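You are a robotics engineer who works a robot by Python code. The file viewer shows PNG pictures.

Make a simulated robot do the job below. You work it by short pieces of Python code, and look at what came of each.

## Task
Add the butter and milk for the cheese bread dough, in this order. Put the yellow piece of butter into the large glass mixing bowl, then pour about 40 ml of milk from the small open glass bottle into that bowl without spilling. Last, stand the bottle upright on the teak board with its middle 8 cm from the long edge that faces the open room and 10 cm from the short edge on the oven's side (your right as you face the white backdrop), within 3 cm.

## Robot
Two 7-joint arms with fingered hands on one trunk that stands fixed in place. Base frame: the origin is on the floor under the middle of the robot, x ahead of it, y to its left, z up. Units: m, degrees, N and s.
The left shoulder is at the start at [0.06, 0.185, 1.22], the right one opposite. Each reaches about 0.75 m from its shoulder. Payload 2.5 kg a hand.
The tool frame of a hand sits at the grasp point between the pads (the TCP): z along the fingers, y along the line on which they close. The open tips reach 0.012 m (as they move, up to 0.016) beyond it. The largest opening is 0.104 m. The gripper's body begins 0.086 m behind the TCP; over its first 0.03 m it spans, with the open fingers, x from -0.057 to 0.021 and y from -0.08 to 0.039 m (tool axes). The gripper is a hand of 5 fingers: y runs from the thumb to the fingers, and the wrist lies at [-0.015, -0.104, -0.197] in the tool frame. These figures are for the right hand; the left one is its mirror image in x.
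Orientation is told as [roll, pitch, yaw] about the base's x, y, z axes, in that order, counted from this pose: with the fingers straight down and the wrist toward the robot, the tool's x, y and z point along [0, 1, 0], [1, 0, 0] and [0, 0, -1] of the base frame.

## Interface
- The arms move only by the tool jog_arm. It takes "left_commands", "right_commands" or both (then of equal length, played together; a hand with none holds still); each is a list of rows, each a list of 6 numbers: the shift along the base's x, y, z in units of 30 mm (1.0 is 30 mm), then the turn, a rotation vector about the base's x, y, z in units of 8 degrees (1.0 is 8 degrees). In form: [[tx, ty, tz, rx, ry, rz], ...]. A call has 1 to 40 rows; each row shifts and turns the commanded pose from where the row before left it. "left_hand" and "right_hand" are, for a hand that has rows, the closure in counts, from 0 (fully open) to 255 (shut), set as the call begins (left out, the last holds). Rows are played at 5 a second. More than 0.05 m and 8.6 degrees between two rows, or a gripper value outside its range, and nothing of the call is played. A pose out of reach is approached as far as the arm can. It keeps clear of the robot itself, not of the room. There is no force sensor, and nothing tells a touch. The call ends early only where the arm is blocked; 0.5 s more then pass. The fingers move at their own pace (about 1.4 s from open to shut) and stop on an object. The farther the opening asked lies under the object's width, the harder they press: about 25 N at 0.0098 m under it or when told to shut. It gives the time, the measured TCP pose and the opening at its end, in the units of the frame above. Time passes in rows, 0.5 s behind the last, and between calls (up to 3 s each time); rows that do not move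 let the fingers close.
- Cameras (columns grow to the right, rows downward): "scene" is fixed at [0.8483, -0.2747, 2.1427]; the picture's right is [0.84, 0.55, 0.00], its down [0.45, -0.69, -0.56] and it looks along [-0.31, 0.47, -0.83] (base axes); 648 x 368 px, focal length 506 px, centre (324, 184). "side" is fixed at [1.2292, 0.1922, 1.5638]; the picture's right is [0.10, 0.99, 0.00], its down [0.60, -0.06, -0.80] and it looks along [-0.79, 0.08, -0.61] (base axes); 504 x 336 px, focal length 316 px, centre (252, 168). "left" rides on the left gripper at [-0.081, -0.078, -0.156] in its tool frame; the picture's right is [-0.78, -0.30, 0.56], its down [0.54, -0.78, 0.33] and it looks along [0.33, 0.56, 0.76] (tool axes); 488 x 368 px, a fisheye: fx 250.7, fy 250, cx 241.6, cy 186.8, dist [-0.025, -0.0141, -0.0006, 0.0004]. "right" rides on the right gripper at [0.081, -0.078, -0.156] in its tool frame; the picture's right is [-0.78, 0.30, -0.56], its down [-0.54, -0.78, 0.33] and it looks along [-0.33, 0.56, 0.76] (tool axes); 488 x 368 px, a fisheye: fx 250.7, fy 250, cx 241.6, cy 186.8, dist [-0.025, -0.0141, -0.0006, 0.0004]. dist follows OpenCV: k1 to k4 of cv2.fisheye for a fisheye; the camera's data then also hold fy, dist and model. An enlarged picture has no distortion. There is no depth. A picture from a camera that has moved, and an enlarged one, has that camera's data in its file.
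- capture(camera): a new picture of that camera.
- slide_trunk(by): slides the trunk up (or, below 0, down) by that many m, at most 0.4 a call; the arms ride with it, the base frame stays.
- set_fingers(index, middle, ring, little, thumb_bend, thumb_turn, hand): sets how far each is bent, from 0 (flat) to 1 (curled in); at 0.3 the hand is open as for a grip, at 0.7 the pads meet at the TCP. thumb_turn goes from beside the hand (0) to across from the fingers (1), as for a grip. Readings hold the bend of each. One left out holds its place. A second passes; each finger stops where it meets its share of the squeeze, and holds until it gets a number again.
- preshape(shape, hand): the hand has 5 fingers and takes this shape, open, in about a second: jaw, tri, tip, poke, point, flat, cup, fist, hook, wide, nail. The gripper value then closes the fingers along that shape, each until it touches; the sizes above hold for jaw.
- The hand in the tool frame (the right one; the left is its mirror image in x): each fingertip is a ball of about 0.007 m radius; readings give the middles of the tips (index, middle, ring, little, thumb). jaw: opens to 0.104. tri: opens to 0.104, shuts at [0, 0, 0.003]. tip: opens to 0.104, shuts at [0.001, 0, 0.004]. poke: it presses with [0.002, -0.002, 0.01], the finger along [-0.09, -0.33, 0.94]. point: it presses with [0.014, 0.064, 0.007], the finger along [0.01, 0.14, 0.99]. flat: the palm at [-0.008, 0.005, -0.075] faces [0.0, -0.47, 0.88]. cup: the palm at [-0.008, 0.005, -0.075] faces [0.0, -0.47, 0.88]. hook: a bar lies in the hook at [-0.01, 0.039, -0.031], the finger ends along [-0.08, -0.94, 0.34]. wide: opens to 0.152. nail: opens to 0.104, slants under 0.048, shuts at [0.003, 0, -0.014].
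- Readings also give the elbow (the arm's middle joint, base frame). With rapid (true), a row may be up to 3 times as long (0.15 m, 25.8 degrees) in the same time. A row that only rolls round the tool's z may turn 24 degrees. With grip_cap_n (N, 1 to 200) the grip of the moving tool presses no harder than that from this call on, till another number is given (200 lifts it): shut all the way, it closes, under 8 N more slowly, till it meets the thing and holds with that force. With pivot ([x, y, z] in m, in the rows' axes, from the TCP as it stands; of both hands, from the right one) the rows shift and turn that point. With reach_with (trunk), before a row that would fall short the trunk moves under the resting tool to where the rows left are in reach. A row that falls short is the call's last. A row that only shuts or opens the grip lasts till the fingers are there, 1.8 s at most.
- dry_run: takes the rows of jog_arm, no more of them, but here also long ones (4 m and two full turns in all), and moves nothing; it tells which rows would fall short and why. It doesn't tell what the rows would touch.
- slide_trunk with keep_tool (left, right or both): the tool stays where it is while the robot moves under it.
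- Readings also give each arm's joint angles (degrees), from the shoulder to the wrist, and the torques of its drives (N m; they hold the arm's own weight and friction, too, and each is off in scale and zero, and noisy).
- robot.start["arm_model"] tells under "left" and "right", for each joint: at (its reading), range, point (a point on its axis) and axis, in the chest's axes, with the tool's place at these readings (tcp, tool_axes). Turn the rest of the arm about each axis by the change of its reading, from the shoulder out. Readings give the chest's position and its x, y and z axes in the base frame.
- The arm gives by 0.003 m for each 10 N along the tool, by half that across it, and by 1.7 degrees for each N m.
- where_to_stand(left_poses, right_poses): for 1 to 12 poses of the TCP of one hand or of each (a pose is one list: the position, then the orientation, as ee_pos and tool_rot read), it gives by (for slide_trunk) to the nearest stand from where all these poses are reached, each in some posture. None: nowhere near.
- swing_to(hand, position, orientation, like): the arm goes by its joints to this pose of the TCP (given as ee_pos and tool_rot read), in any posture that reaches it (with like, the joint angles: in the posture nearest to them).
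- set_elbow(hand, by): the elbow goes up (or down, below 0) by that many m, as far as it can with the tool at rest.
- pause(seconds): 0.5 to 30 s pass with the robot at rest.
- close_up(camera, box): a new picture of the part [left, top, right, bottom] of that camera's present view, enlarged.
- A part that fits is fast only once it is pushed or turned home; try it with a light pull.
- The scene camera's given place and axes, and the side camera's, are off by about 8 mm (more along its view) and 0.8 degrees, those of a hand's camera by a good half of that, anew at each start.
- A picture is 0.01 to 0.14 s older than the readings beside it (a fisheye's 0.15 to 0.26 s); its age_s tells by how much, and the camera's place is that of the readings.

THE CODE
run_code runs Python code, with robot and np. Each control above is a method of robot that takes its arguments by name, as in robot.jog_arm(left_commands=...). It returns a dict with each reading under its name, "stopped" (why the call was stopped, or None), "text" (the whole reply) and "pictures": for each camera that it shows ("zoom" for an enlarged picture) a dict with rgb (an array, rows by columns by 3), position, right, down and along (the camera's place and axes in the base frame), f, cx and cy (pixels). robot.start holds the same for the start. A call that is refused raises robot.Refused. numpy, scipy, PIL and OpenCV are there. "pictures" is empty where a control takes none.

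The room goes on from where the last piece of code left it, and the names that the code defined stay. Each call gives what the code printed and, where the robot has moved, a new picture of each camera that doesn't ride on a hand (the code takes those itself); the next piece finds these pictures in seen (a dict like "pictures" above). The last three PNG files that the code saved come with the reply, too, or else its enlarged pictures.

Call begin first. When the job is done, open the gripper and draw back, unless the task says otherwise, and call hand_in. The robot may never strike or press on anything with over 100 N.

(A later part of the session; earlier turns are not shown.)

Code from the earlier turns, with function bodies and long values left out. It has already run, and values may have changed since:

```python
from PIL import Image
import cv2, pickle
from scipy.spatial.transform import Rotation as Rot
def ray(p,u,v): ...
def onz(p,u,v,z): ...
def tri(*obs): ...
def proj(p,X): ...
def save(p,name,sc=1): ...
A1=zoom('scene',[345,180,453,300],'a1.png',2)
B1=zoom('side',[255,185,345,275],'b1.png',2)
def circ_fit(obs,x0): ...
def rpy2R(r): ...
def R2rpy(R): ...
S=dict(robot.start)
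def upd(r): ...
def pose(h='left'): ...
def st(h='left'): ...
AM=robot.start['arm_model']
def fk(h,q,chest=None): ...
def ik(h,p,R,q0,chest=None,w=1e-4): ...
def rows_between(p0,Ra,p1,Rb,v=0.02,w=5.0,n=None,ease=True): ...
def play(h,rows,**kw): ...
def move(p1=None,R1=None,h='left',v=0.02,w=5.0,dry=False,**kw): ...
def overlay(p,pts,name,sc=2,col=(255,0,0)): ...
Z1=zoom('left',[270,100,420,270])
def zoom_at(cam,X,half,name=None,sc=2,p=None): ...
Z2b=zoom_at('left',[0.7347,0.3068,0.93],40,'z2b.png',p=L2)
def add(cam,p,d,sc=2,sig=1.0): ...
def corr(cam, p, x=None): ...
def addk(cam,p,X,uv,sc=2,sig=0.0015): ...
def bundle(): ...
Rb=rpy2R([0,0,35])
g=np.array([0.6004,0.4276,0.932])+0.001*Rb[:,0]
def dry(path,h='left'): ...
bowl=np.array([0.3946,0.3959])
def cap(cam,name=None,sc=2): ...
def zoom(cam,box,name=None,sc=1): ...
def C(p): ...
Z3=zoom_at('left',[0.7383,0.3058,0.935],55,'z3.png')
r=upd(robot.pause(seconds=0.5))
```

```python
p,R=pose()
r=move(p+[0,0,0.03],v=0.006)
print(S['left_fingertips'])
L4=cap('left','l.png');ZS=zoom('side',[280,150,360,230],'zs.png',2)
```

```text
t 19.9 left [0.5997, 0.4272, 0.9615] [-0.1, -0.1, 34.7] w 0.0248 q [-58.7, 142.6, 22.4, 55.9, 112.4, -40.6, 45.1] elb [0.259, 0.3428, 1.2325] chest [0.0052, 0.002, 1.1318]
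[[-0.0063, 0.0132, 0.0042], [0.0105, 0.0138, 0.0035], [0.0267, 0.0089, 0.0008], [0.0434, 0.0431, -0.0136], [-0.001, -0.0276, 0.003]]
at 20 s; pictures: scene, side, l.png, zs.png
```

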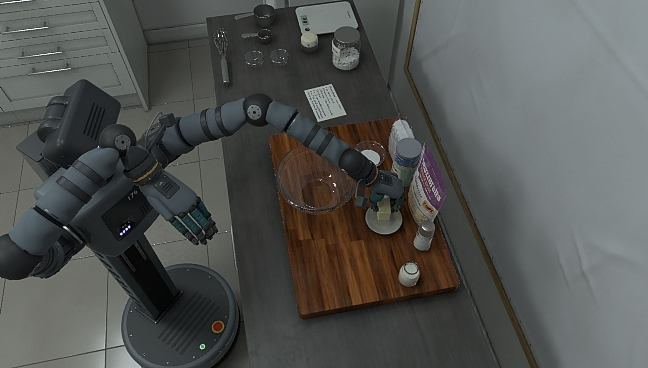

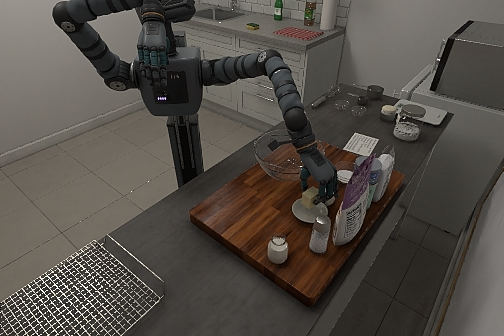

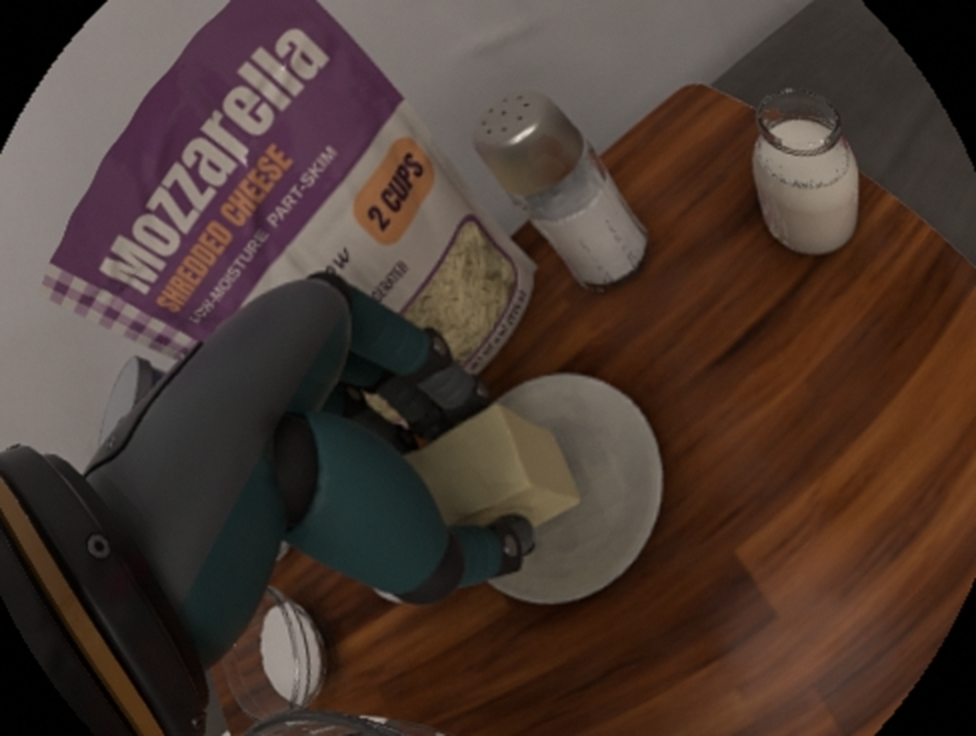

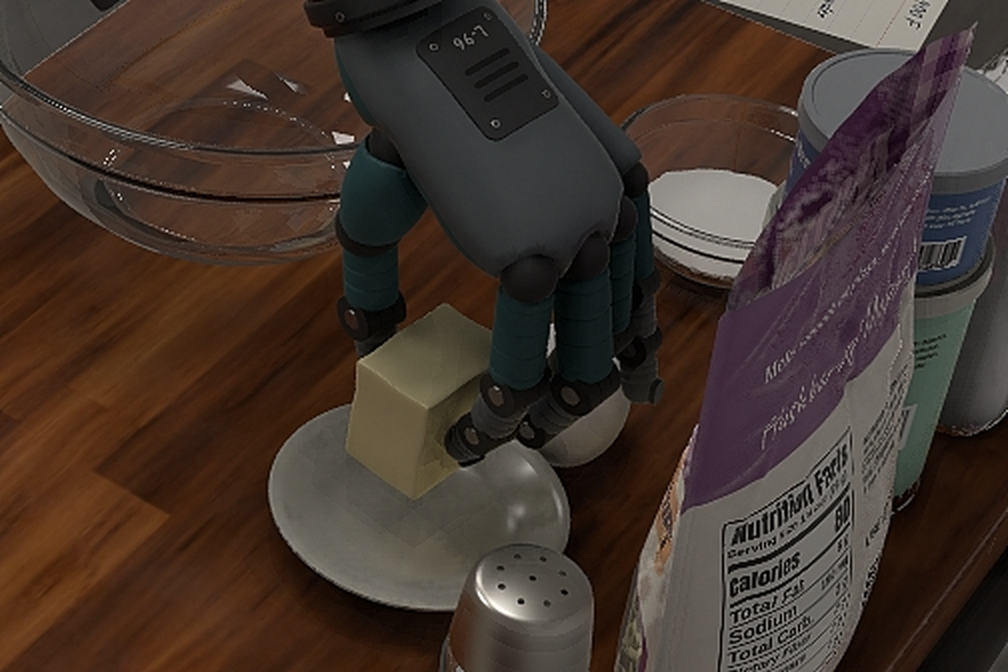

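```python
p,R=pose()
r=move([p[0]-0.01,p[1]-0.005,1.065],Rb,v=0.015)
tb=np.array([*bowl,0])+np.array([-0.003,0.012,0])+0.007*Rb[:,1]
r=move([tb[0],tb[1],1.065],Rb,v=0.018)
L5=cap('left','l.png')
th=np.linspace(0,2*np.pi,40)
overlay(C(L5),np.c_[bowl[0]+0.1156*np.cos(th),bowl[1]+0.1156*np.sin(th),np.full(40,1.0015)],'l.png')
ZS=zoom('side',[240,100,345,190],'zs.png',2)
```

```text
t 22.2 left [0.5889, 0.4226, 1.0661] [0.0, -0.1, 35.1] w 0.0248 q [-48.5, 142.6, 28.8, 52.4, 112.3, -56.4, 38.5] elb [0.2341, 0.3429, 1.2638] chest [0.0029, 0.0024, 1.1298]
t 25.3 left [0.3964, 0.4132, 1.0642] [0.0, -0.2, 35.1] w 0.0248 q [13.2, 111.8, 0.7, 112.1, 83.8, -74.2, 59.2] elb [0.0547, 0.4352, 1.2326] chest [0.0022, 0.0017, 1.1287]
at 25 s; pictures: scene, side, l.png, zs.png
```

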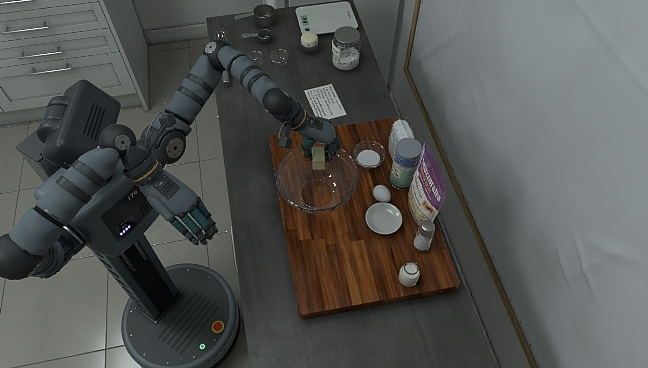

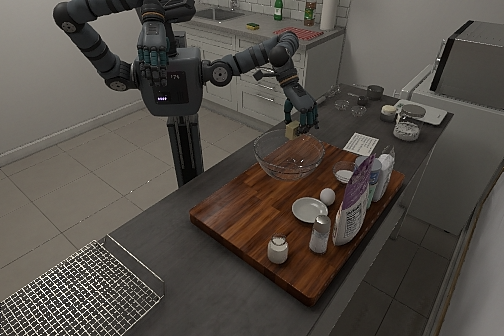

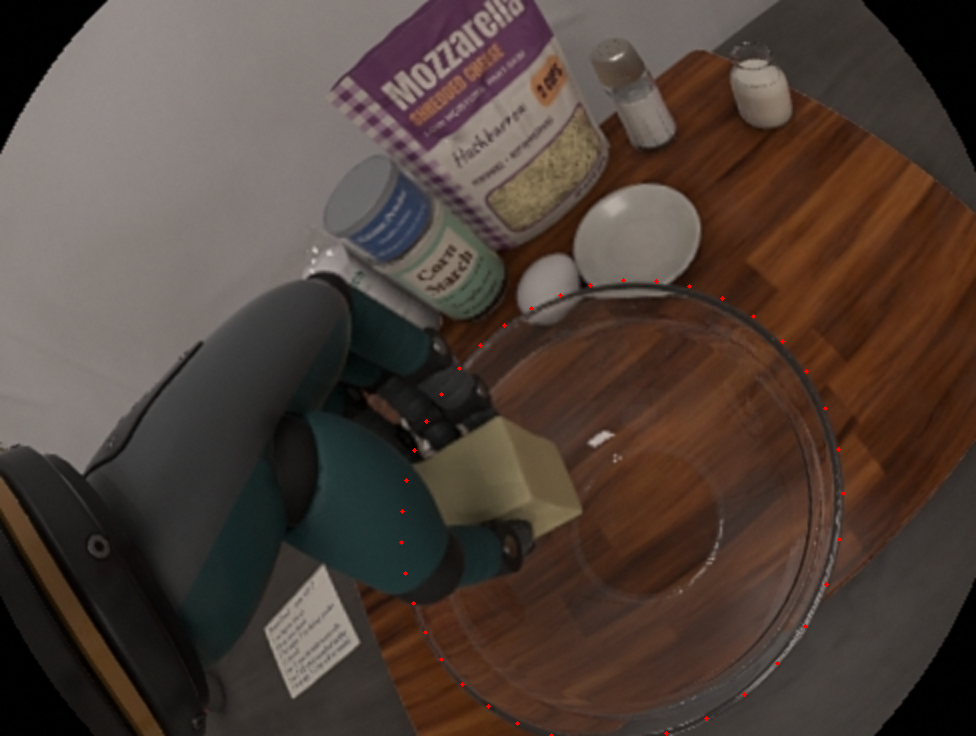

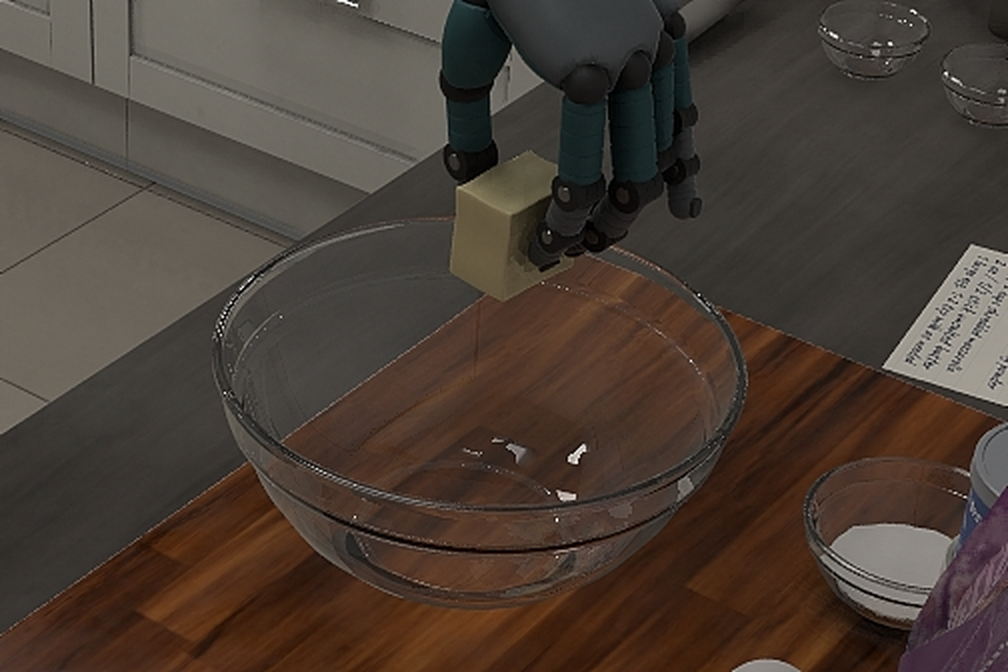

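```python
print(S['left_fingertips'])
X,e=tri((C(L5),581/2,512/2),(C(ZS),450/2,273/2));p,R=pose();print(X,e,(X-p)@R)
X,e=tri((C(L5),498/2,417/2),(C(ZS),510/2,214/2));print(X,e,(X-p)@R)
r=move([bowl[0],bowl[1],1.04],Rb,v=0.012)
r=dry([([bowl[0],bowl[1],0.925],Rb)])
r=move([bowl[0],bowl[1],0.945],Rb,v=0.012)
L6=cap('left','l.png');ZS=zoom('side',[240,110,345,190],'zs.png',2);ZA=zoom('scene',[265,130,375,220],'za.png',2)
```

```text
[[-0.0063, 0.0132, 0.0042], [0.0105, 0.0138, 0.0035], [0.027, 0.0089, 0.0011], [0.0434, 0.0431, -0.0136], [-0.001, -0.0276, 0.003]]
[0.3886 0.3827 1.0384] [0.0001, 0.0001] [-0.0205 -0.024   0.0257]
[0.4136 0.4001 1.0807] [0.0001, 0.0001] [-0.0206  0.0066 -0.0164]
t 26.8 left [0.3951, 0.3945, 1.0398] [0.0, 0.1, 34.7] w 0.0248 q [12.4, 110.6, -1.0, 117.7, 80.2, -73.3, 64.9] elb [0.0578, 0.4354, 1.2277] chest [0.0024, 0.0016, 1.1287]
every row is in reach
left fingertips at the last pose, as now bent (base frame): [[0.41, 0.398, 0.921], [0.4, 0.414, 0.921], [0.387, 0.424, 0.924], [0.405, 0.457, 0.938], [0.373, 0.38, 0.922]]
t 29.3 left [0.3961, 0.3961, 0.9447] [-0.2, -0.1, 35.2] w 0.0248 q [11.4, 103.2, -16.8, 122.6, 61.8, -65.3, 75.4] elb [0.0675, 0.4501, 1.1924] chest [0.0031, 0.0017, 1.1314]
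at 29 s; pictures: scene, side, l.png, zs.png, za.png
```

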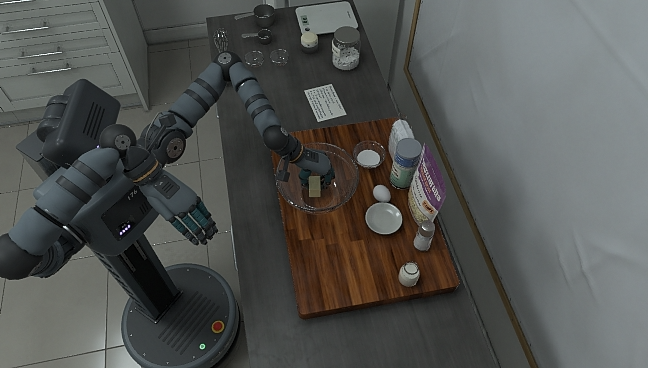

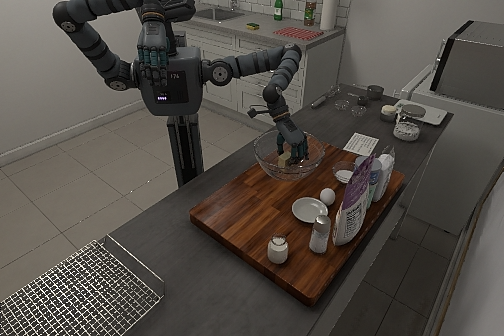

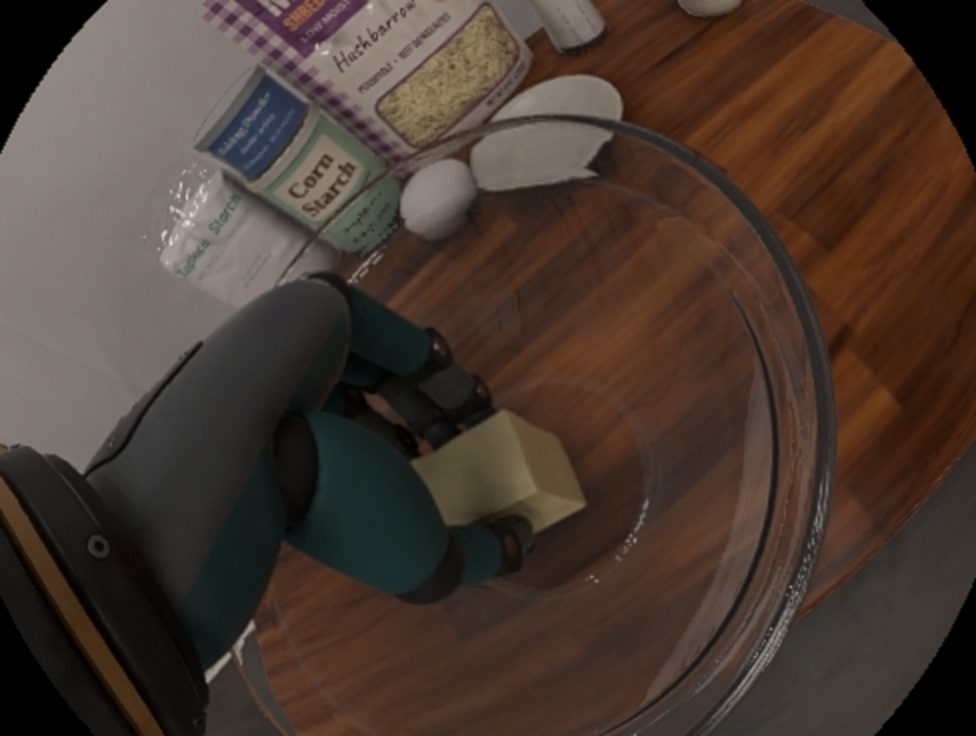

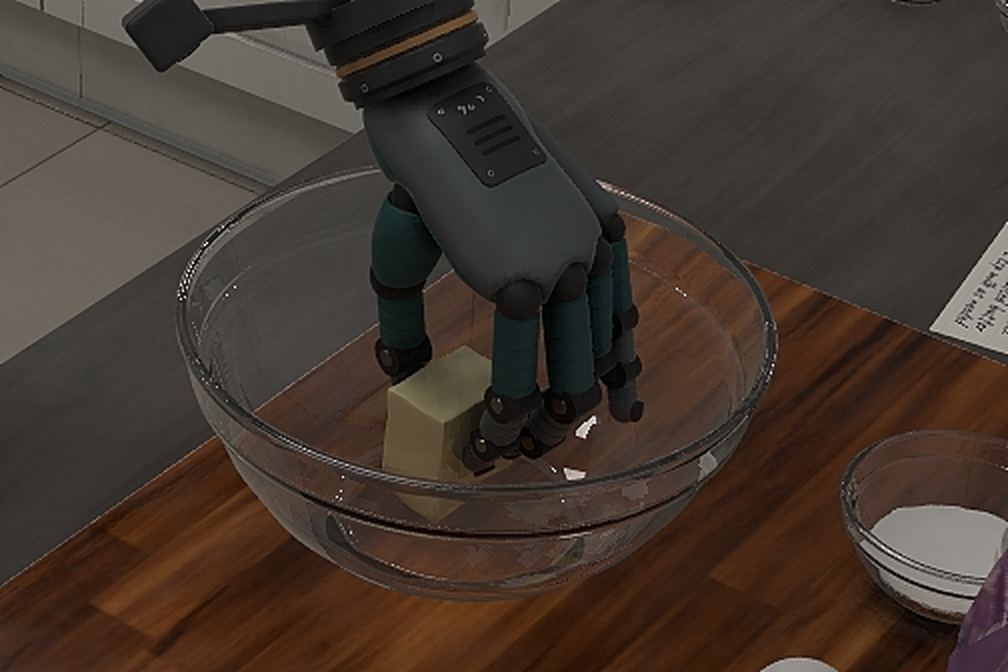

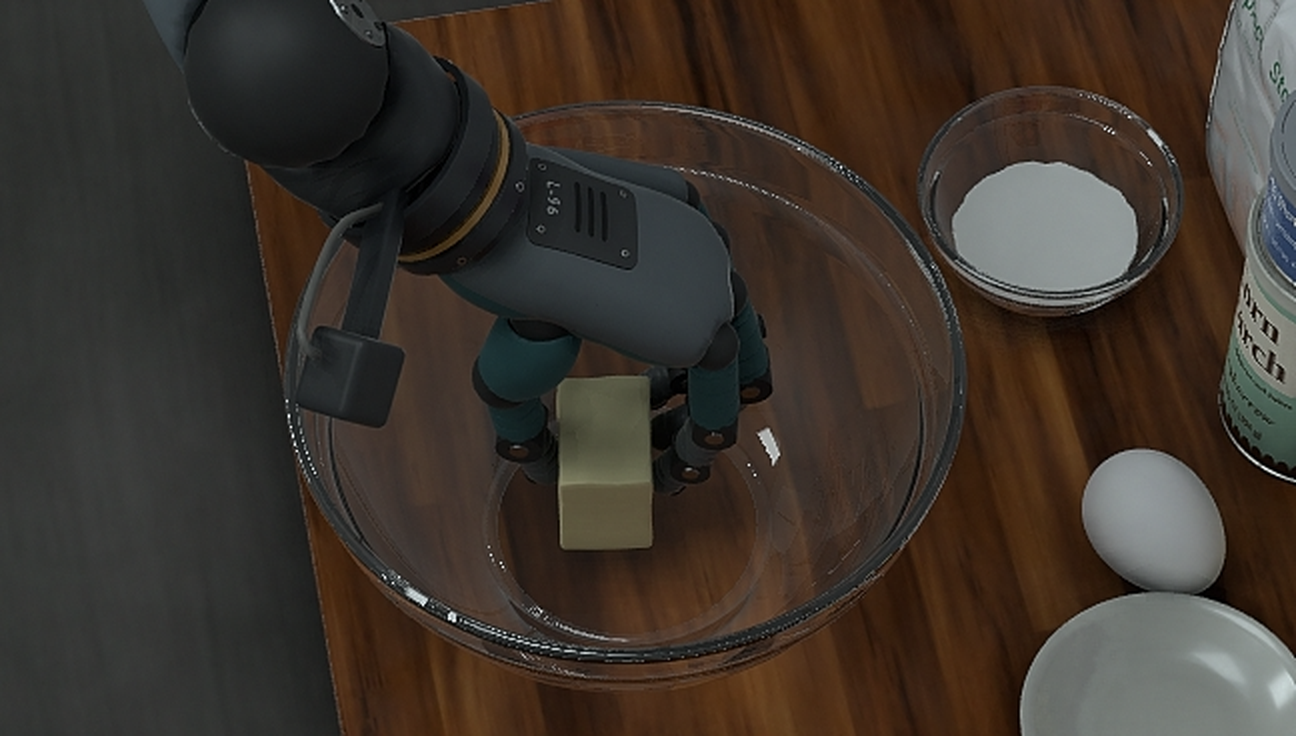

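```python
r=move([bowl[0],bowl[1],0.932],Rb,v=0.004)
r=play('left',[[0,0,0,0,0,0]]*5,left_hand=110);st();print(S['left_fingertips'])
L6=cap('left','l0.png')
r=move([bowl[0],bowl[1],1.10],Rb,v=0.014)
L6=cap('left','l.png');ZS=zoom('side',[240,110,345,190],'zs.png',2)
```

```text
t 31.1 left [0.3938, 0.3952, 0.9318] [0.0, 0.0, 35.1] w 0.0248 q [10.7, 102.3, -18.6, 122.9, 59.0, -64.2, 77.1] elb [0.07, 0.4498, 1.1877] chest [0.003, 0.0016, 1.1315]
t 33.0 left [0.3938, 0.3953, 0.932] [-0.1, 0.0, 35.3] w 0.0577 q [10.7, 102.3, -18.6, 122.9, 59.0, -64.2, 77.1] elb [0.07, 0.4498, 1.1877] chest [0.003, 0.0016, 1.1314]
[[-0.0062, 0.0367, 0.0043], [0.0108, 0.0369, 0.0043], [0.027, 0.0367, -0.0004], [0.043, 0.0383, -0.0122], [-0.0002, -0.0385, 0.0027]]
t 36.7 left [0.3948, 0.3964, 1.1003] [0.3, 0.0, 34.9] w 0.0577 q [10.2, 117.2, 8.0, 110.2, 90.7, -76.7, 58.2] elb [0.0555, 0.4229, 1.2573] chest [0.0024, 0.0021, 1.1299]
at 37 s; pictures: scene, side, l0.png, l.png, zs.png
```

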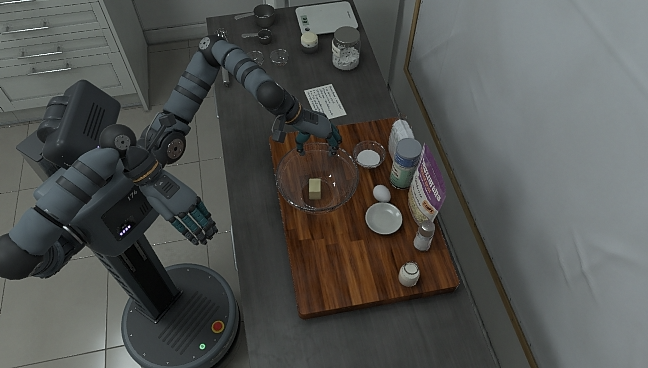

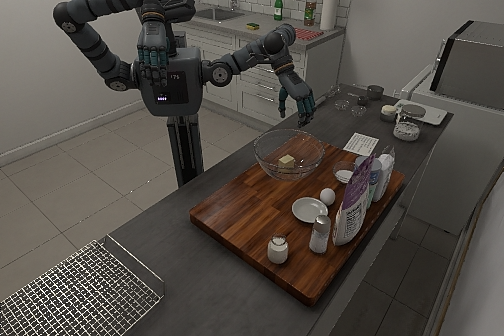

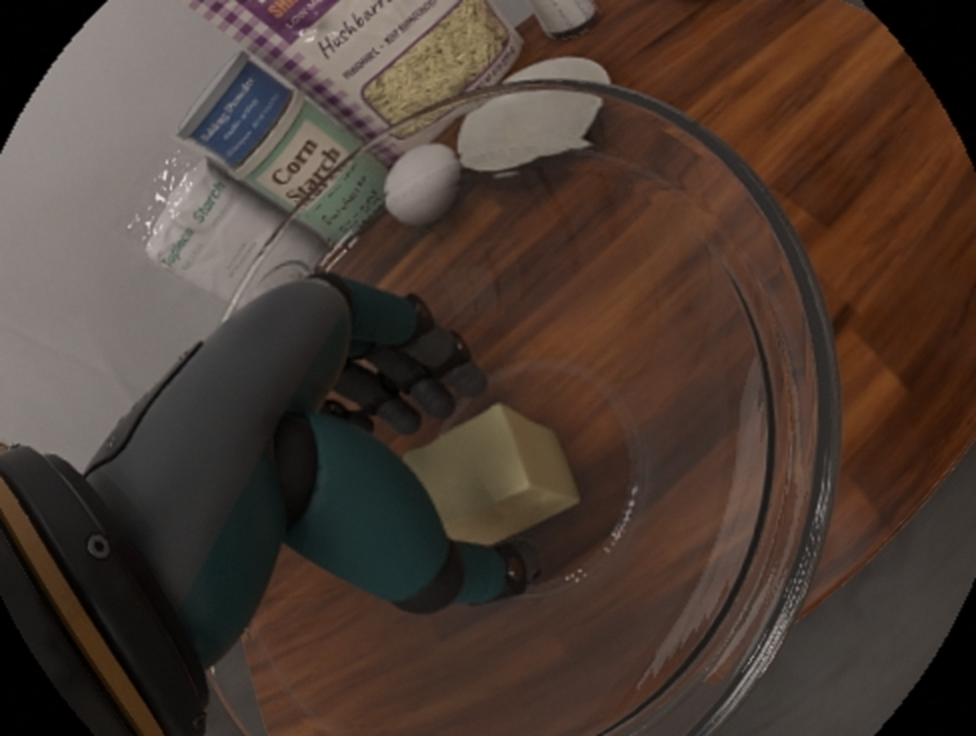

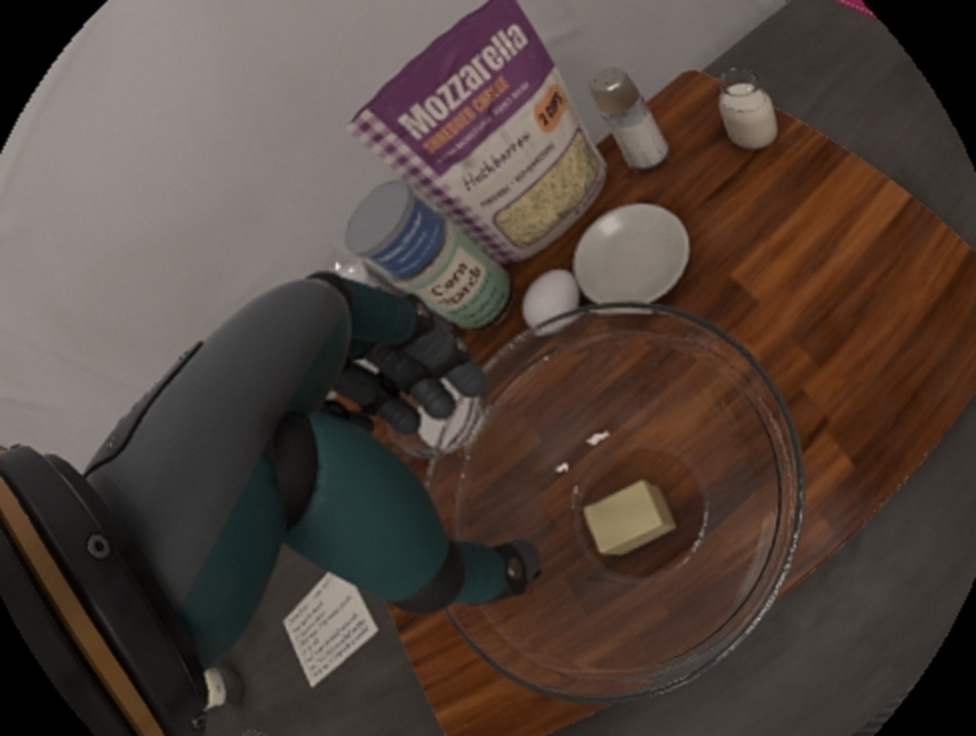

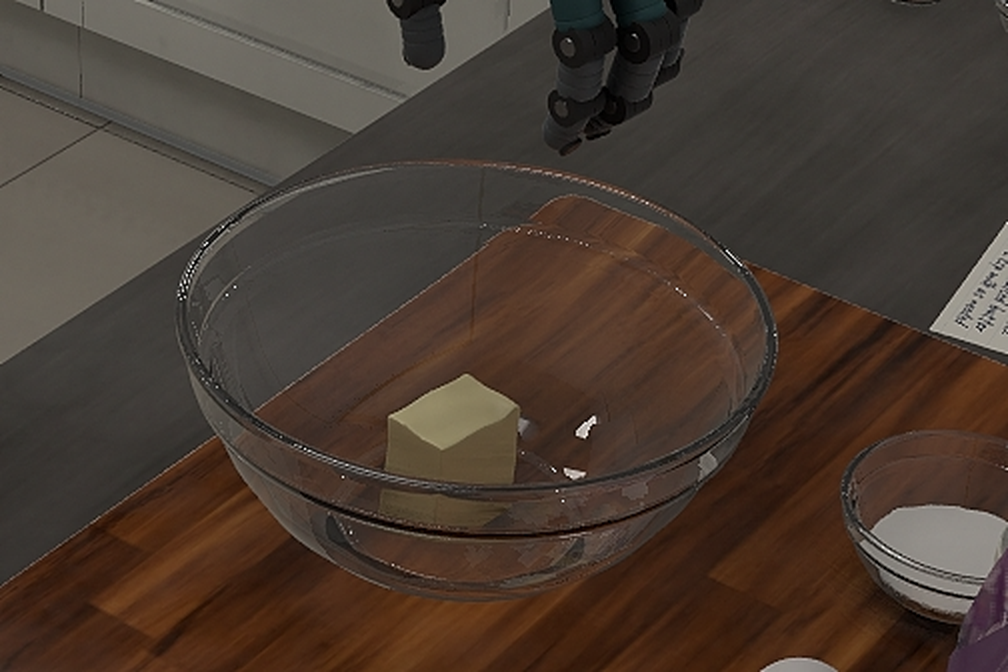

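```python
for p_,c_ in((A1,'scene'),(B1,'side'),(Z2b,'left'),(Z1,'left')): p_['_cam']=c_
def rect(p,X,W=0.05,n=800,up=np.array([0,0,1.])):
    # virtual pinhole view aimed at X, upright
    q=C(p); d=np.array(X)-q['position'];D=np.linalg.norm(d);d/=D
    r=np.cross(d,up);r/=np.linalg.norm(r);dn=np.cross(d,r)
    f=n/2/(W/D)
    v=dict(position=q['position'],right=r,down=dn,along=d,f=f,cx=n/2,cy=n/2)
    uu,vv=np.meshgrid(np.arange(n)+.5,np.arange(n)+.5)
    pts=q['position']+d+((uu-n/2)/f).reshape(-1,1)*r+((vv-n/2)/f).reshape(-1,1)*dn
    m=(proj(q,pts)-0.5).reshape(n,n,2).astype(np.float32)
    v['rgb']=cv2.remap(np.ascontiguousarray(p['rgb']),m[...,0],m[...,1],cv2.INTER_CUBIC)
    v['rgb']=(255*(v['rgb']/255.)**0.75).astype(np.uint8)
    return v
B5=zoom('side',[250,222,306,278]);A5=zoom('scene',[380,245,440,305])
bot=np.array([0.7383,0.3058,0.900])
V1=rect(B5,bot+[0,0,.034]);V2=rect(Z3,bot+[0,0,.034]);V3=rect(Z2b,bot+[0,0,.034])
Image.fromarray(np.hstack([V1['rgb'],V2['rgb']])).save('v.png')
Image.fromarray(np.hstack([V3['rgb'],rect(A5,bot+[0,0,.034])['rgb']])).save('v2.png')
for v in(V1,V2,V3): print(np.degrees(np.arcsin(-v['along'][2])),v['f'])
```

```text
51.219149634333085 6500.77839830962
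43.889866975999304 1736.726361319569
56.18502765011381 2401.4644819135624
at 37 s; pictures: v.png, v2.png
```

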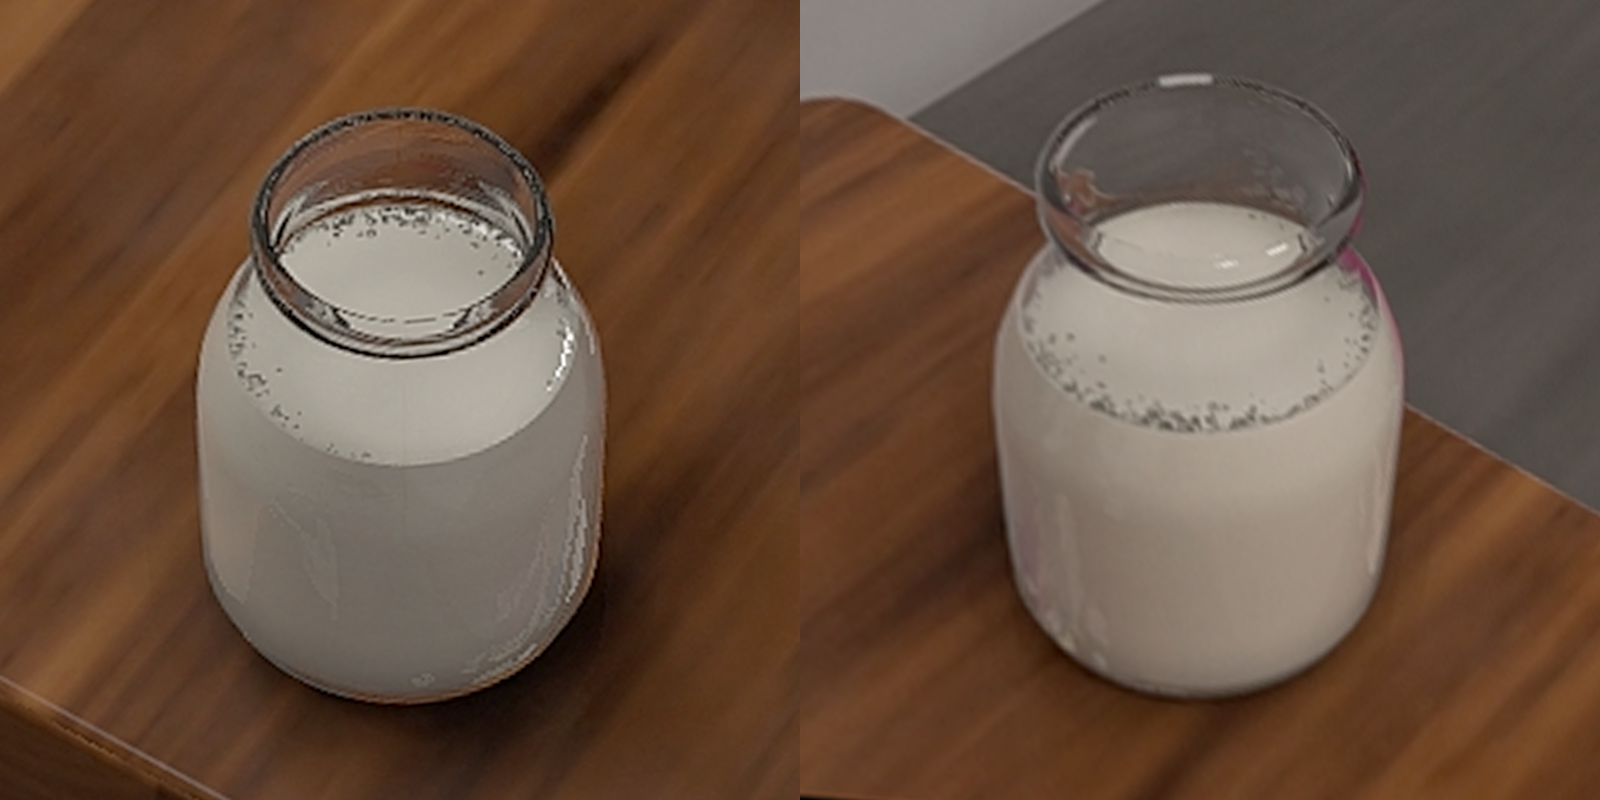

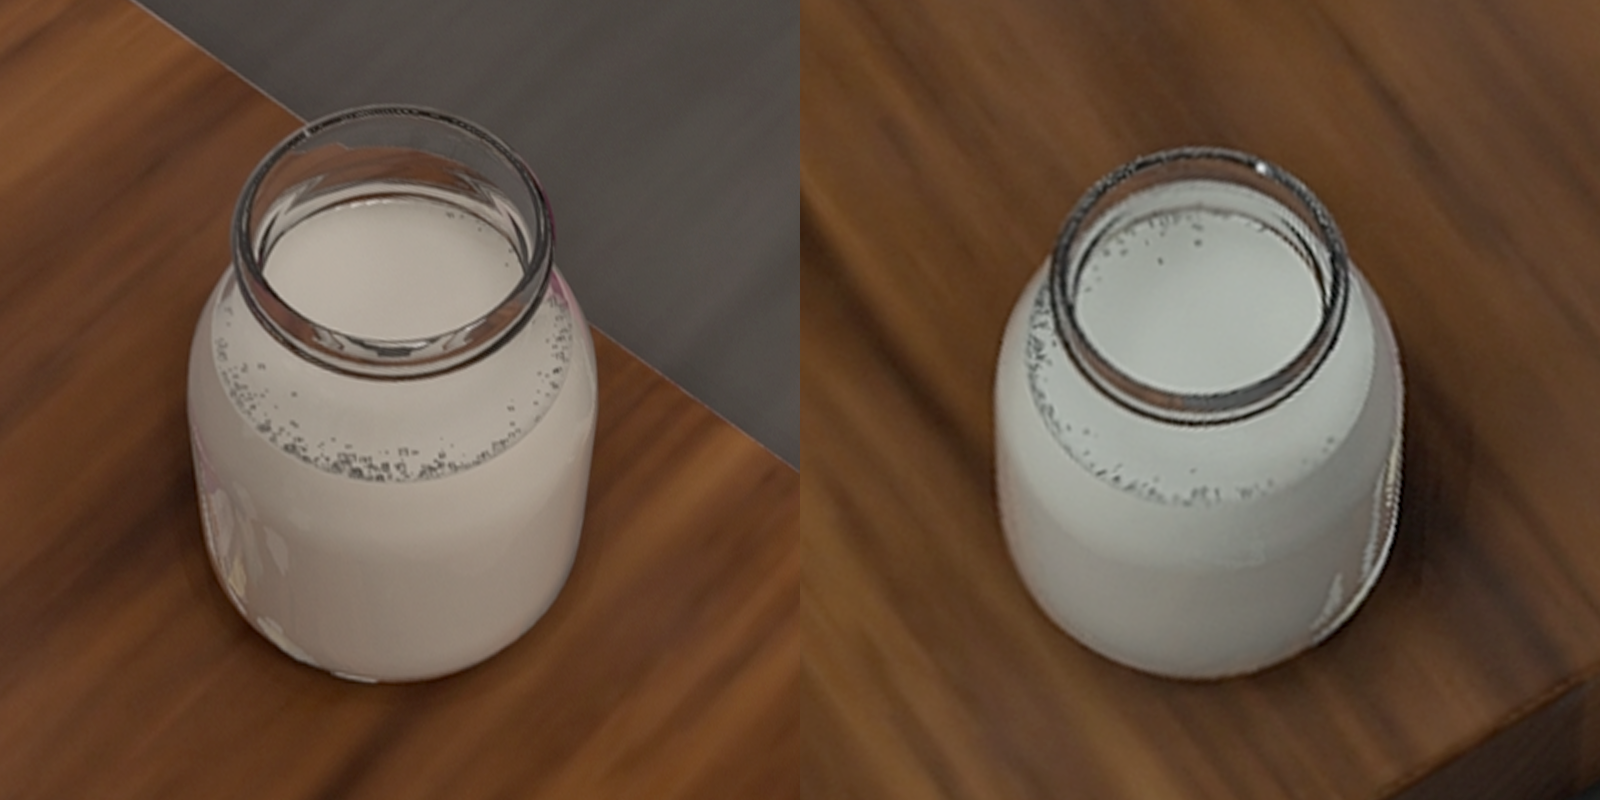

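```python
def Rg(psi,al):
    psi,al=np.radians([psi,al])
    z=np.array([np.cos(al)*np.cos(psi),np.cos(al)*np.sin(psi),-np.sin(al)]);y=np.array([-np.sin(psi),np.cos(psi),0]);return np.c_[np.cross(y,z),y,z]
def sols(h,p,R,chest,n=40,seed=0):
    rng=np.random.default_rng(seed);rg=np.array(AM[h]['range']);out=[]
    for i in range(n):
        q,e,a=ik(h,np.array(p),R,rng.uniform(rg[:,0],rg[:,1]),chest)
        if e<0.001 and a<0.3: out.append(q)
    return out
ch=[0.004,0.002,1.09]
for al,psi in[(45,-15),(40,-15)]:
    print(al,psi,R2rpy(Rg(psi,al)))
    for q in sorted(sols('left',bot+[0,0,.035],Rg(psi,al),ch,16),key=lambda q:q[1]):
        print(q.round(),fk('left',q,ch)[2][[3,5]].round(3).tolist())
print(robot.where_to_stand(left_poses=[[*map(float,bot+[0,0,.035]),*map(float,R2rpy(Rg(-15,45)))]])['text'])
```

```text
45 -15 [-45.   0.  75.]
[ 86. -12.  86.  39. -93. -33.  68.] [[0.329, 0.148, 1.071], [0.566, 0.244, 1.064]]
[  95.  -10.  115.   39. -126.  -24.   75.] [[0.33, 0.154, 1.105], [0.566, 0.244, 1.064]]
[  75.   -8.   50.   39.  118.   45. -107.] [[0.326, 0.163, 1.033], [0.566, 0.244, 1.064]]
[ 71.  16. -29.  39.  -0. -59. 101.] [[0.314, 0.252, 1.019], [0.566, 0.244, 1.064]]
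[ 103.   18. -146.   39.   84.  -37.  133.] [[0.32, 0.256, 1.131], [0.566, 0.244, 1.064]]
[ 75.  21. -50.  39.  14. -58. 109.] [[0.313, 0.269, 1.036], [0.566, 0.244, 1.064]]
[  76.   22.  -54.   39. -163.   58.  -70.] [[0.313, 0.271, 1.039], [0.566, 0.244, 1.064]]
[  77.   23.  -58.   39. -160.   57.  -68.] [[0.313, 0.274, 1.044], [0.566, 0.244, 1.064]]
[  86.   25.  -88.   39. -140.   53.  -58.] [[0.314, 0.283, 1.075], [0.566, 0.244, 1.064]]
40 -15 [-50.   0.  75.]
[ 87. -15.  95.  46. -90. -25.  60.] [[0.328, 0.135, 1.076], [0.556, 0.247, 1.05]]
[  91.  -14.  106.   46. -100.  -21.   62.] [[0.328, 0.137, 1.09], [0.556, 0.247, 1.05]]
[  73.  -11.   56.   45.  119.   40. -112.] [[0.322, 0.148, 1.023], [0.556, 0.247, 1.05]]
[ 101.   -9.  134.   46. -150.  -11.   85.] [[0.329, 0.157, 1.126], [0.556, 0.247, 1.05]]
[ 66.  19. -29.  46.  -1. -57. 105.] [[0.305, 0.262, 1.001], [0.556, 0.247, 1.05]]
[ 104.   20. -146.   46.   71.  -34.  149.] [[0.316, 0.268, 1.135], [0.556, 0.247, 1.05]]
[ 73.  25. -54.  46.  15. -56. 117.] [[0.304, 0.286, 1.026], [0.556, 0.247, 1.05]]
[  74.   26.  -58.   46. -163.   56.  -62.] [[0.305, 0.289, 1.03], [0.556, 0.247, 1.05]]
[  74.   26.  -58.   46. -163.   56.  -62.] [[0.305, 0.289, 1.03], [0.556, 0.247, 1.05]]
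[  84.   29.  -87.   46. -146.   51.  -50.] [[0.306, 0.299, 1.067], [0.556, 0.247, 1.05]]
by: None
at 37 s; pictures: scene, side
```

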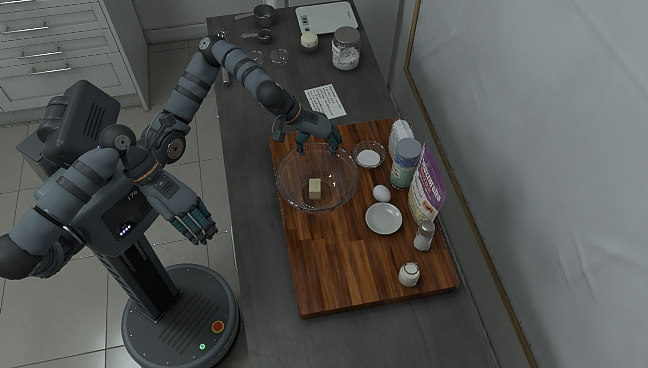

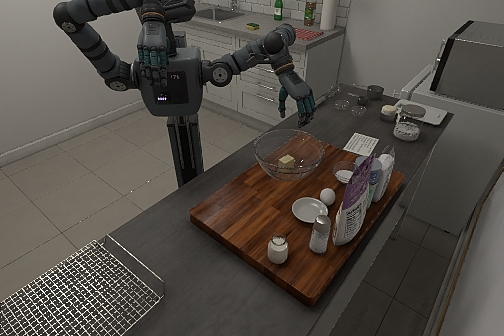

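```python
def P6(p,R): return [*map(float,p),*map(float,R2rpy(R))]
for al in(30,35,40,45):
    print(al,[(psi,robot.where_to_stand(left_poses=[P6(bot+[0,0,.035],Rg(psi,al))])['text']) for psi in(-35,-25,-15,-5)])
r=dry([([0.55,0.3,1.1],Rg(-20,45)),(bot+[0,0,.035],Rg(-20,45))])
```

```text
30 [(-35, 'by: -0.1'), (-25, 'by: -0.1'), (-15, 'by: -0.1'), (-5, 'by: -0.1')]
35 [(-35, 'by: -0.1'), (-25, 'by: -0.1'), (-15, 'by: -0.1'), (-5, 'by: -0.1')]
40 [(-35, 'by: None'), (-25, 'by: -0.1'), (-15, 'by: -0.1'), (-5, 'by: None')]
45 [(-35, 'by: None'), (-25, 'by: None'), (-15, 'by: None'), (-5, 'by: None')]
left hand would fall short: row 2 (row 2: joint 1, 2 at its end (1 is at the shoulder); short by 0.07 m and 0.0 degrees; another posture of the arm reaches the last pose; with reach_with the robot looks for a place from which the rows are in reach)
left fingertips at the last pose, as now bent (base frame): [[0.757, 0.339, 0.937], [0.746, 0.343, 0.925], [0.733, 0.348, 0.916], [0.715, 0.356, 0.913], [0.727, 0.27, 0.933]]
at 37 s; pictures: scene, side
```

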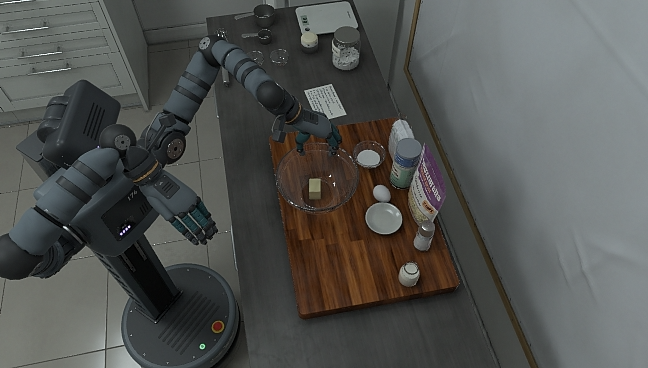

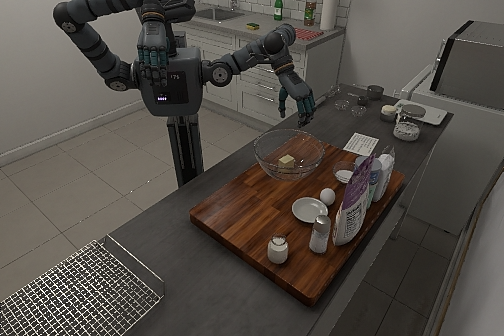

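```python
AL=43;HG=0.035
def lipvec(al0=AL,hg=HG,H=0.068,rl=0.017):
    R=Rg(0,al0); return R.T@np.array([rl,0,H-hg])
def pourpose(lip,psi,tilt,lv=None):
    R=Rg(psi,AL+tilt); return np.array(lip)-R@(lipvec() if lv is None else lv),R
def interp(path,dp=0.02,da=6):
    out=[]
    for (p0,Ra),(p1,Rb_) in zip(path[:-1],path[1:]):
        p0,p1=np.array(p0,float),np.array(p1,float)
        rv=Rot.from_matrix(Rb_@Ra.T).as_rotvec();n=int(max(1,np.linalg.norm(p1-p0)/dp,np.degrees(np.linalg.norm(rv))/da))
        for k in range(1,n+1): out.append((p0+(p1-p0)*k/n,Rot.from_rotvec(rv*k/n).as_matrix()@Ra,k==n))
    return out
def sim(q,path,ch,h='left'):
    for p,R,last in interp(path):
        q,e,a=ik(h,p,R,q,ch)
        if last or e>0.002 or a>1:
            pts=fk(h,q,ch)[2]; print('  ',q.round(),'elb',pts[3].round(2),'wr',pts[5].round(2),'' if e<0.002 and a<1 else 'FAIL')
            if e>0.002 or a>1: return
ch=[0.004,0.002,1.12]
G=bot+[0,0,HG]
for q0 in([100,20,-140,35,80,-40,133],[100,20,-140,35,-100,40,-47]):
  for psi in(-55,-80):
    lip=np.r_[bowl+0.02*np.array([np.cos(np.radians(psi)),np.sin(np.radians(psi))]),1.0]
    q,e,a=ik('left',G,Rg(-12,AL),q0,ch);print(psi,q.round(),e)
    sim(q,[(G,Rg(-12,AL)),([0.70,0.29,0.99],Rg(-12,AL)),([0.58,0.27,1.08],Rg(-30,AL)),pourpose(lip+[0,0,0.1],psi,0),pourpose(lip+[0,0,.02],psi,40),pourpose(lip,psi,60),pourpose(lip,psi,85)],ch)
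```

```text
-55 [  98.   17. -143.   38.   74.  -38.  144.] 1.2224889213050675e-06
   [ 115.   23. -146.   64.   67.  -46.  155.] elb [0.3  0.28 1.21] wr [0.53 0.22 1.11] 
   [ 145.   50. -146.  105.   60.  -49.  142.] elb [0.18 0.38 1.26] wr [0.39 0.26 1.2 ] 
   [ 162.  117. -120.  112.   85.  -78.   52.] elb [0.04 0.43 1.02] wr [0.22 0.46 1.19] 
   [ 152.   99. -127.  119.   67.  -89.   55.] elb [0.06 0.45 1.09] wr [0.28 0.38 1.2 ] 
   [ 146.   84. -133.  119.   62.  -95.   60.] elb [0.1  0.45 1.15] wr [0.32 0.33 1.19] 
   [ 138.   62. -136.  115.   63. -104.   63.] elb [0.17 0.42 1.22] wr [0.36 0.26 1.18] 
-80 [  98.   17. -143.   38.   74.  -38.  144.] 1.2224889213050675e-06
   [ 115.   23. -146.   64.   67.  -46.  155.] elb [0.3  0.28 1.21] wr [0.53 0.22 1.11] 
   [ 145.   50. -146.  105.   60.  -49.  142.] elb [0.18 0.38 1.26] wr [0.39 0.26 1.2 ] 
   [ 167.  106. -132.   88.  111.  -81.   20.] elb [0.06 0.45 1.06] wr [0.27 0.53 1.19] 
   [ 159.  102. -131.  108.   80.  -82.   22.] elb [0.06 0.45 1.08] wr [0.28 0.43 1.2 ] 
   [ 155.   95. -135.  118.   65.  -85.   28.] elb [0.07 0.45 1.11] wr [0.29 0.37 1.19] 
   [ 149.   78. -140.  127.   52.  -93.   39.] elb [0.11 0.45 1.17] wr [0.31 0.28 1.18] 
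-55 [  98.   17. -143.   38. -106.   38.  -36.] 1.219551693268434e-06
   [ 115.   23. -146.   64. -113.   46.  -25.] elb [0.3  0.28 1.21] wr [0.53 0.22 1.11] 
   [ 145.   50. -146.  105. -120.   49.  -38.] elb [0.18 0.38 1.26] wr [0.39 0.26 1.2 ] 
   [ 162.  117. -120.  112.  -95.   78. -128.] elb [0.04 0.43 1.02] wr [0.22 0.46 1.19] 
   [ 152.   99. -127.  119. -113.   89. -125.] elb [0.06 0.45 1.09] wr [0.28 0.38 1.2 ] 
   [ 146.   84. -133.  119. -118.   95. -120.] elb [0.1  0.45 1.15] wr [0.32 0.33 1.19] 
   [ 138.   62. -136.  115. -117.  104. -117.] elb [0.17 0.42 1.22] wr [0.36 0.26 1.18] 
-80 [  98.   17. -143.   38. -106.   38.  -36.] 1.219551693268434e-06
   [ 115.   23. -146.   64. -113.   46.  -25.] elb [0.3  0.28 1.21] wr [0.53 0.22 1.11] 
   [ 145.   50. -146.  105. -120.   49.  -38.] elb [0.18 0.38 1.26] wr [0.39 0.26 1.2 ] 
   [ 167.  106. -132.   88.  -69.   81. -160.] elb [0.06 0.45 1.06] wr [0.27 0.53 1.19] 
   [ 159.  102. -131.  108. -100.   82. -158.] elb [0.06 0.45 1.08] wr [0.28 0.43 1.2 ] 
   [ 155.   95. -135.  118. -115.   85. -152.] elb [0.07 0.45 1.11] wr [0.29 0.37 1.19] 
   [ 149.   78. -140.  127. -128.   93. -141.] elb [0.11 0.45 1.17] wr [0.31 0.28 1.18]
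at 37 s; pictures: none, as the robot has not moved
```

```python
r=upd(robot.slide_trunk(by=0.10));st()
pr,Rr=pose('right')
r=move(pr+[0.0,-0.17,0],h='right',dry=True)
r=move(pr+[0.0,-0.17,0],h='right',v=0.025)
r=move([0.42,0.36,1.27],v=0.025)
tgt=np.array([0.55,0.28,1.27]);Rt=Rg(-25,AL)
for q0 in([100,40,-100,80,40,-60,120],[100,40,-100,80,-130,60,-60]):
    q,e,a=ik('left',tgt,Rt,q0);print(q.round(),e,a,fk('left',q)[2][[3,5]].round(3).tolist())
    qa=np.array(S['left_joint angles'])
    for s in np.linspace(0,1,9):
        pp,RR,pts=fk('left',qa+(q-qa)*s);print('   ',pp.round(2),pts[3].round(2),pts[5].round(2))
```

```text
t 38.4 left [0.3949, 0.3954, 1.1995] [0.3, 0.0, 34.9] w 0.0577 q [10.3, 117.2, 7.7, 110.4, 90.7, -76.6, 58.4] elb [0.0556, 0.4204, 1.3554] chest [0.003, 0.002, 1.2288]
every row is in reach
right fingertips at the last pose, as now bent (base frame): [[0.379, -0.138, 1.322], [0.381, -0.155, 1.321], [0.381, -0.172, 1.325], [0.379, -0.187, 1.344], [0.262, -0.144, 1.323]]
t 41.4 right [0.3217, -0.1422, 1.3249] [-0.1, 0.1, 0.0] w 0.1035 q [146.8, 48.4, -83.3, 110.6, -69.5, 105.1, -114.4] elb [0.165, -0.3714, 1.3944] chest [0.0035, 0.0003, 1.2304]
t 43.2 left [0.4224, 0.3593, 1.2699] [0.3, 0.2, 34.9] w 0.0577 q [-2.4, 131.3, 22.3, 96.9, 103.5, -78.0, 55.5] elb [0.0857, 0.3845, 1.4112] chest [0.0037, -0.0001, 1.2304]
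[117.  62. -89. 105.  59. -84. 121.] 1.4343116724578223e-06 0.00023018238775238933 [[0.191, 0.411, 1.298], [0.366, 0.251, 1.394]]
    [0.42 0.36 1.27] [0.09 0.38 1.41] [0.33 0.31 1.47]
    [0.4  0.42 1.27] [0.05 0.41 1.38] [0.29 0.38 1.46]
    [0.38 0.46 1.24] [0.03 0.43 1.34] [0.27 0.42 1.43]
    [0.39 0.47 1.2 ] [0.03 0.44 1.29] [0.27 0.44 1.39]
    [0.42 0.45 1.18] [0.05 0.45 1.26] [0.29 0.44 1.36]
    [0.46 0.42 1.17] [0.09 0.45 1.24] [0.32 0.41 1.34]
    [0.5  0.37 1.19] [0.13 0.44 1.24] [0.35 0.37 1.35]
    [0.53 0.32 1.22] [0.17 0.43 1.26] [0.36 0.31 1.37]
    [0.55 0.28 1.27] [0.19 0.41 1.3 ] [0.37 0.25 1.39]
[ 119.   62.  -91.  105. -121.   83.  -58.] 1.3960502135467852e-06 0.0004773292346593012 [[0.189, 0.411, 1.3], [0.366, 0.251, 1.394]]
    [0.42 0.36 1.27] [0.09 0.38 1.41] [0.33 0.31 1.47]
    [0.45 0.47 1.34] [0.05 0.41 1.38] [0.29 0.38 1.46]
    [0.46 0.54 1.4 ] [0.03 0.43 1.34] [0.27 0.42 1.43]
    [0.47 0.52 1.43] [0.03 0.44 1.29] [0.27 0.44 1.39]
    [0.5  0.44 1.44] [0.05 0.45 1.26] [0.29 0.44 1.36]
    [0.52 0.32 1.4 ] [0.09 0.45 1.24] [0.32 0.41 1.34]
    [0.53 0.23 1.33] [0.13 0.44 1.24] [0.35 0.37 1.35]
    [0.54 0.22 1.26] [0.17 0.43 1.26] [0.36 0.31 1.37]
    [0.55 0.28 1.27] [0.19 0.41 1.3 ] [0.37 0.25 1.39]
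at 43 s; pictures: scene, side
```

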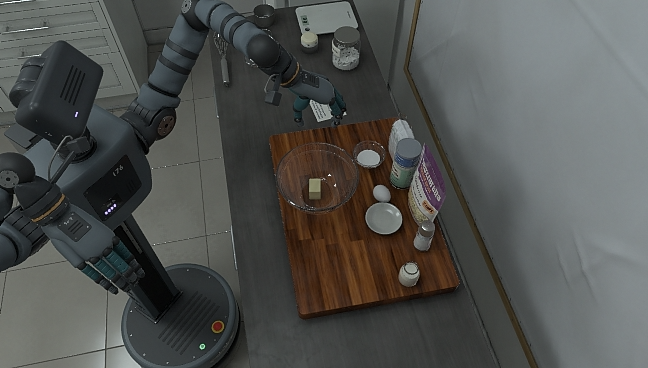

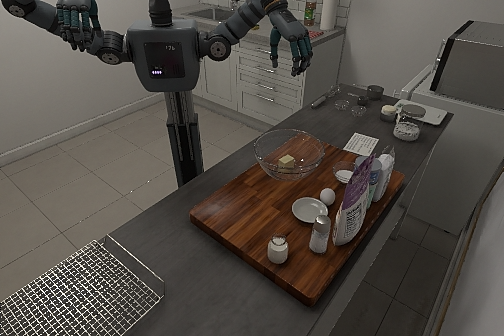

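```python
try:
    r=upd(robot.swing_to(hand='left',position=[0.55,0.28,1.27],orientation=[float(x) for x in R2rpy(Rt)],like=[122,60,-100,105,62,-82,121]));st()
except robot.Refused as e: print(e)
```

```text
t 47.7 left [0.5494, 0.2806, 1.2686] [-46.8, 0.0, 64.7] w 0.0577 q [119.7, 61.4, -91.2, 105.3, 59.5, -83.8, 122.1] elb [0.1874, 0.4113, 1.2989] chest [0.0046, 0.0005, 1.2284]
at 48 s; pictures: scene, side
```

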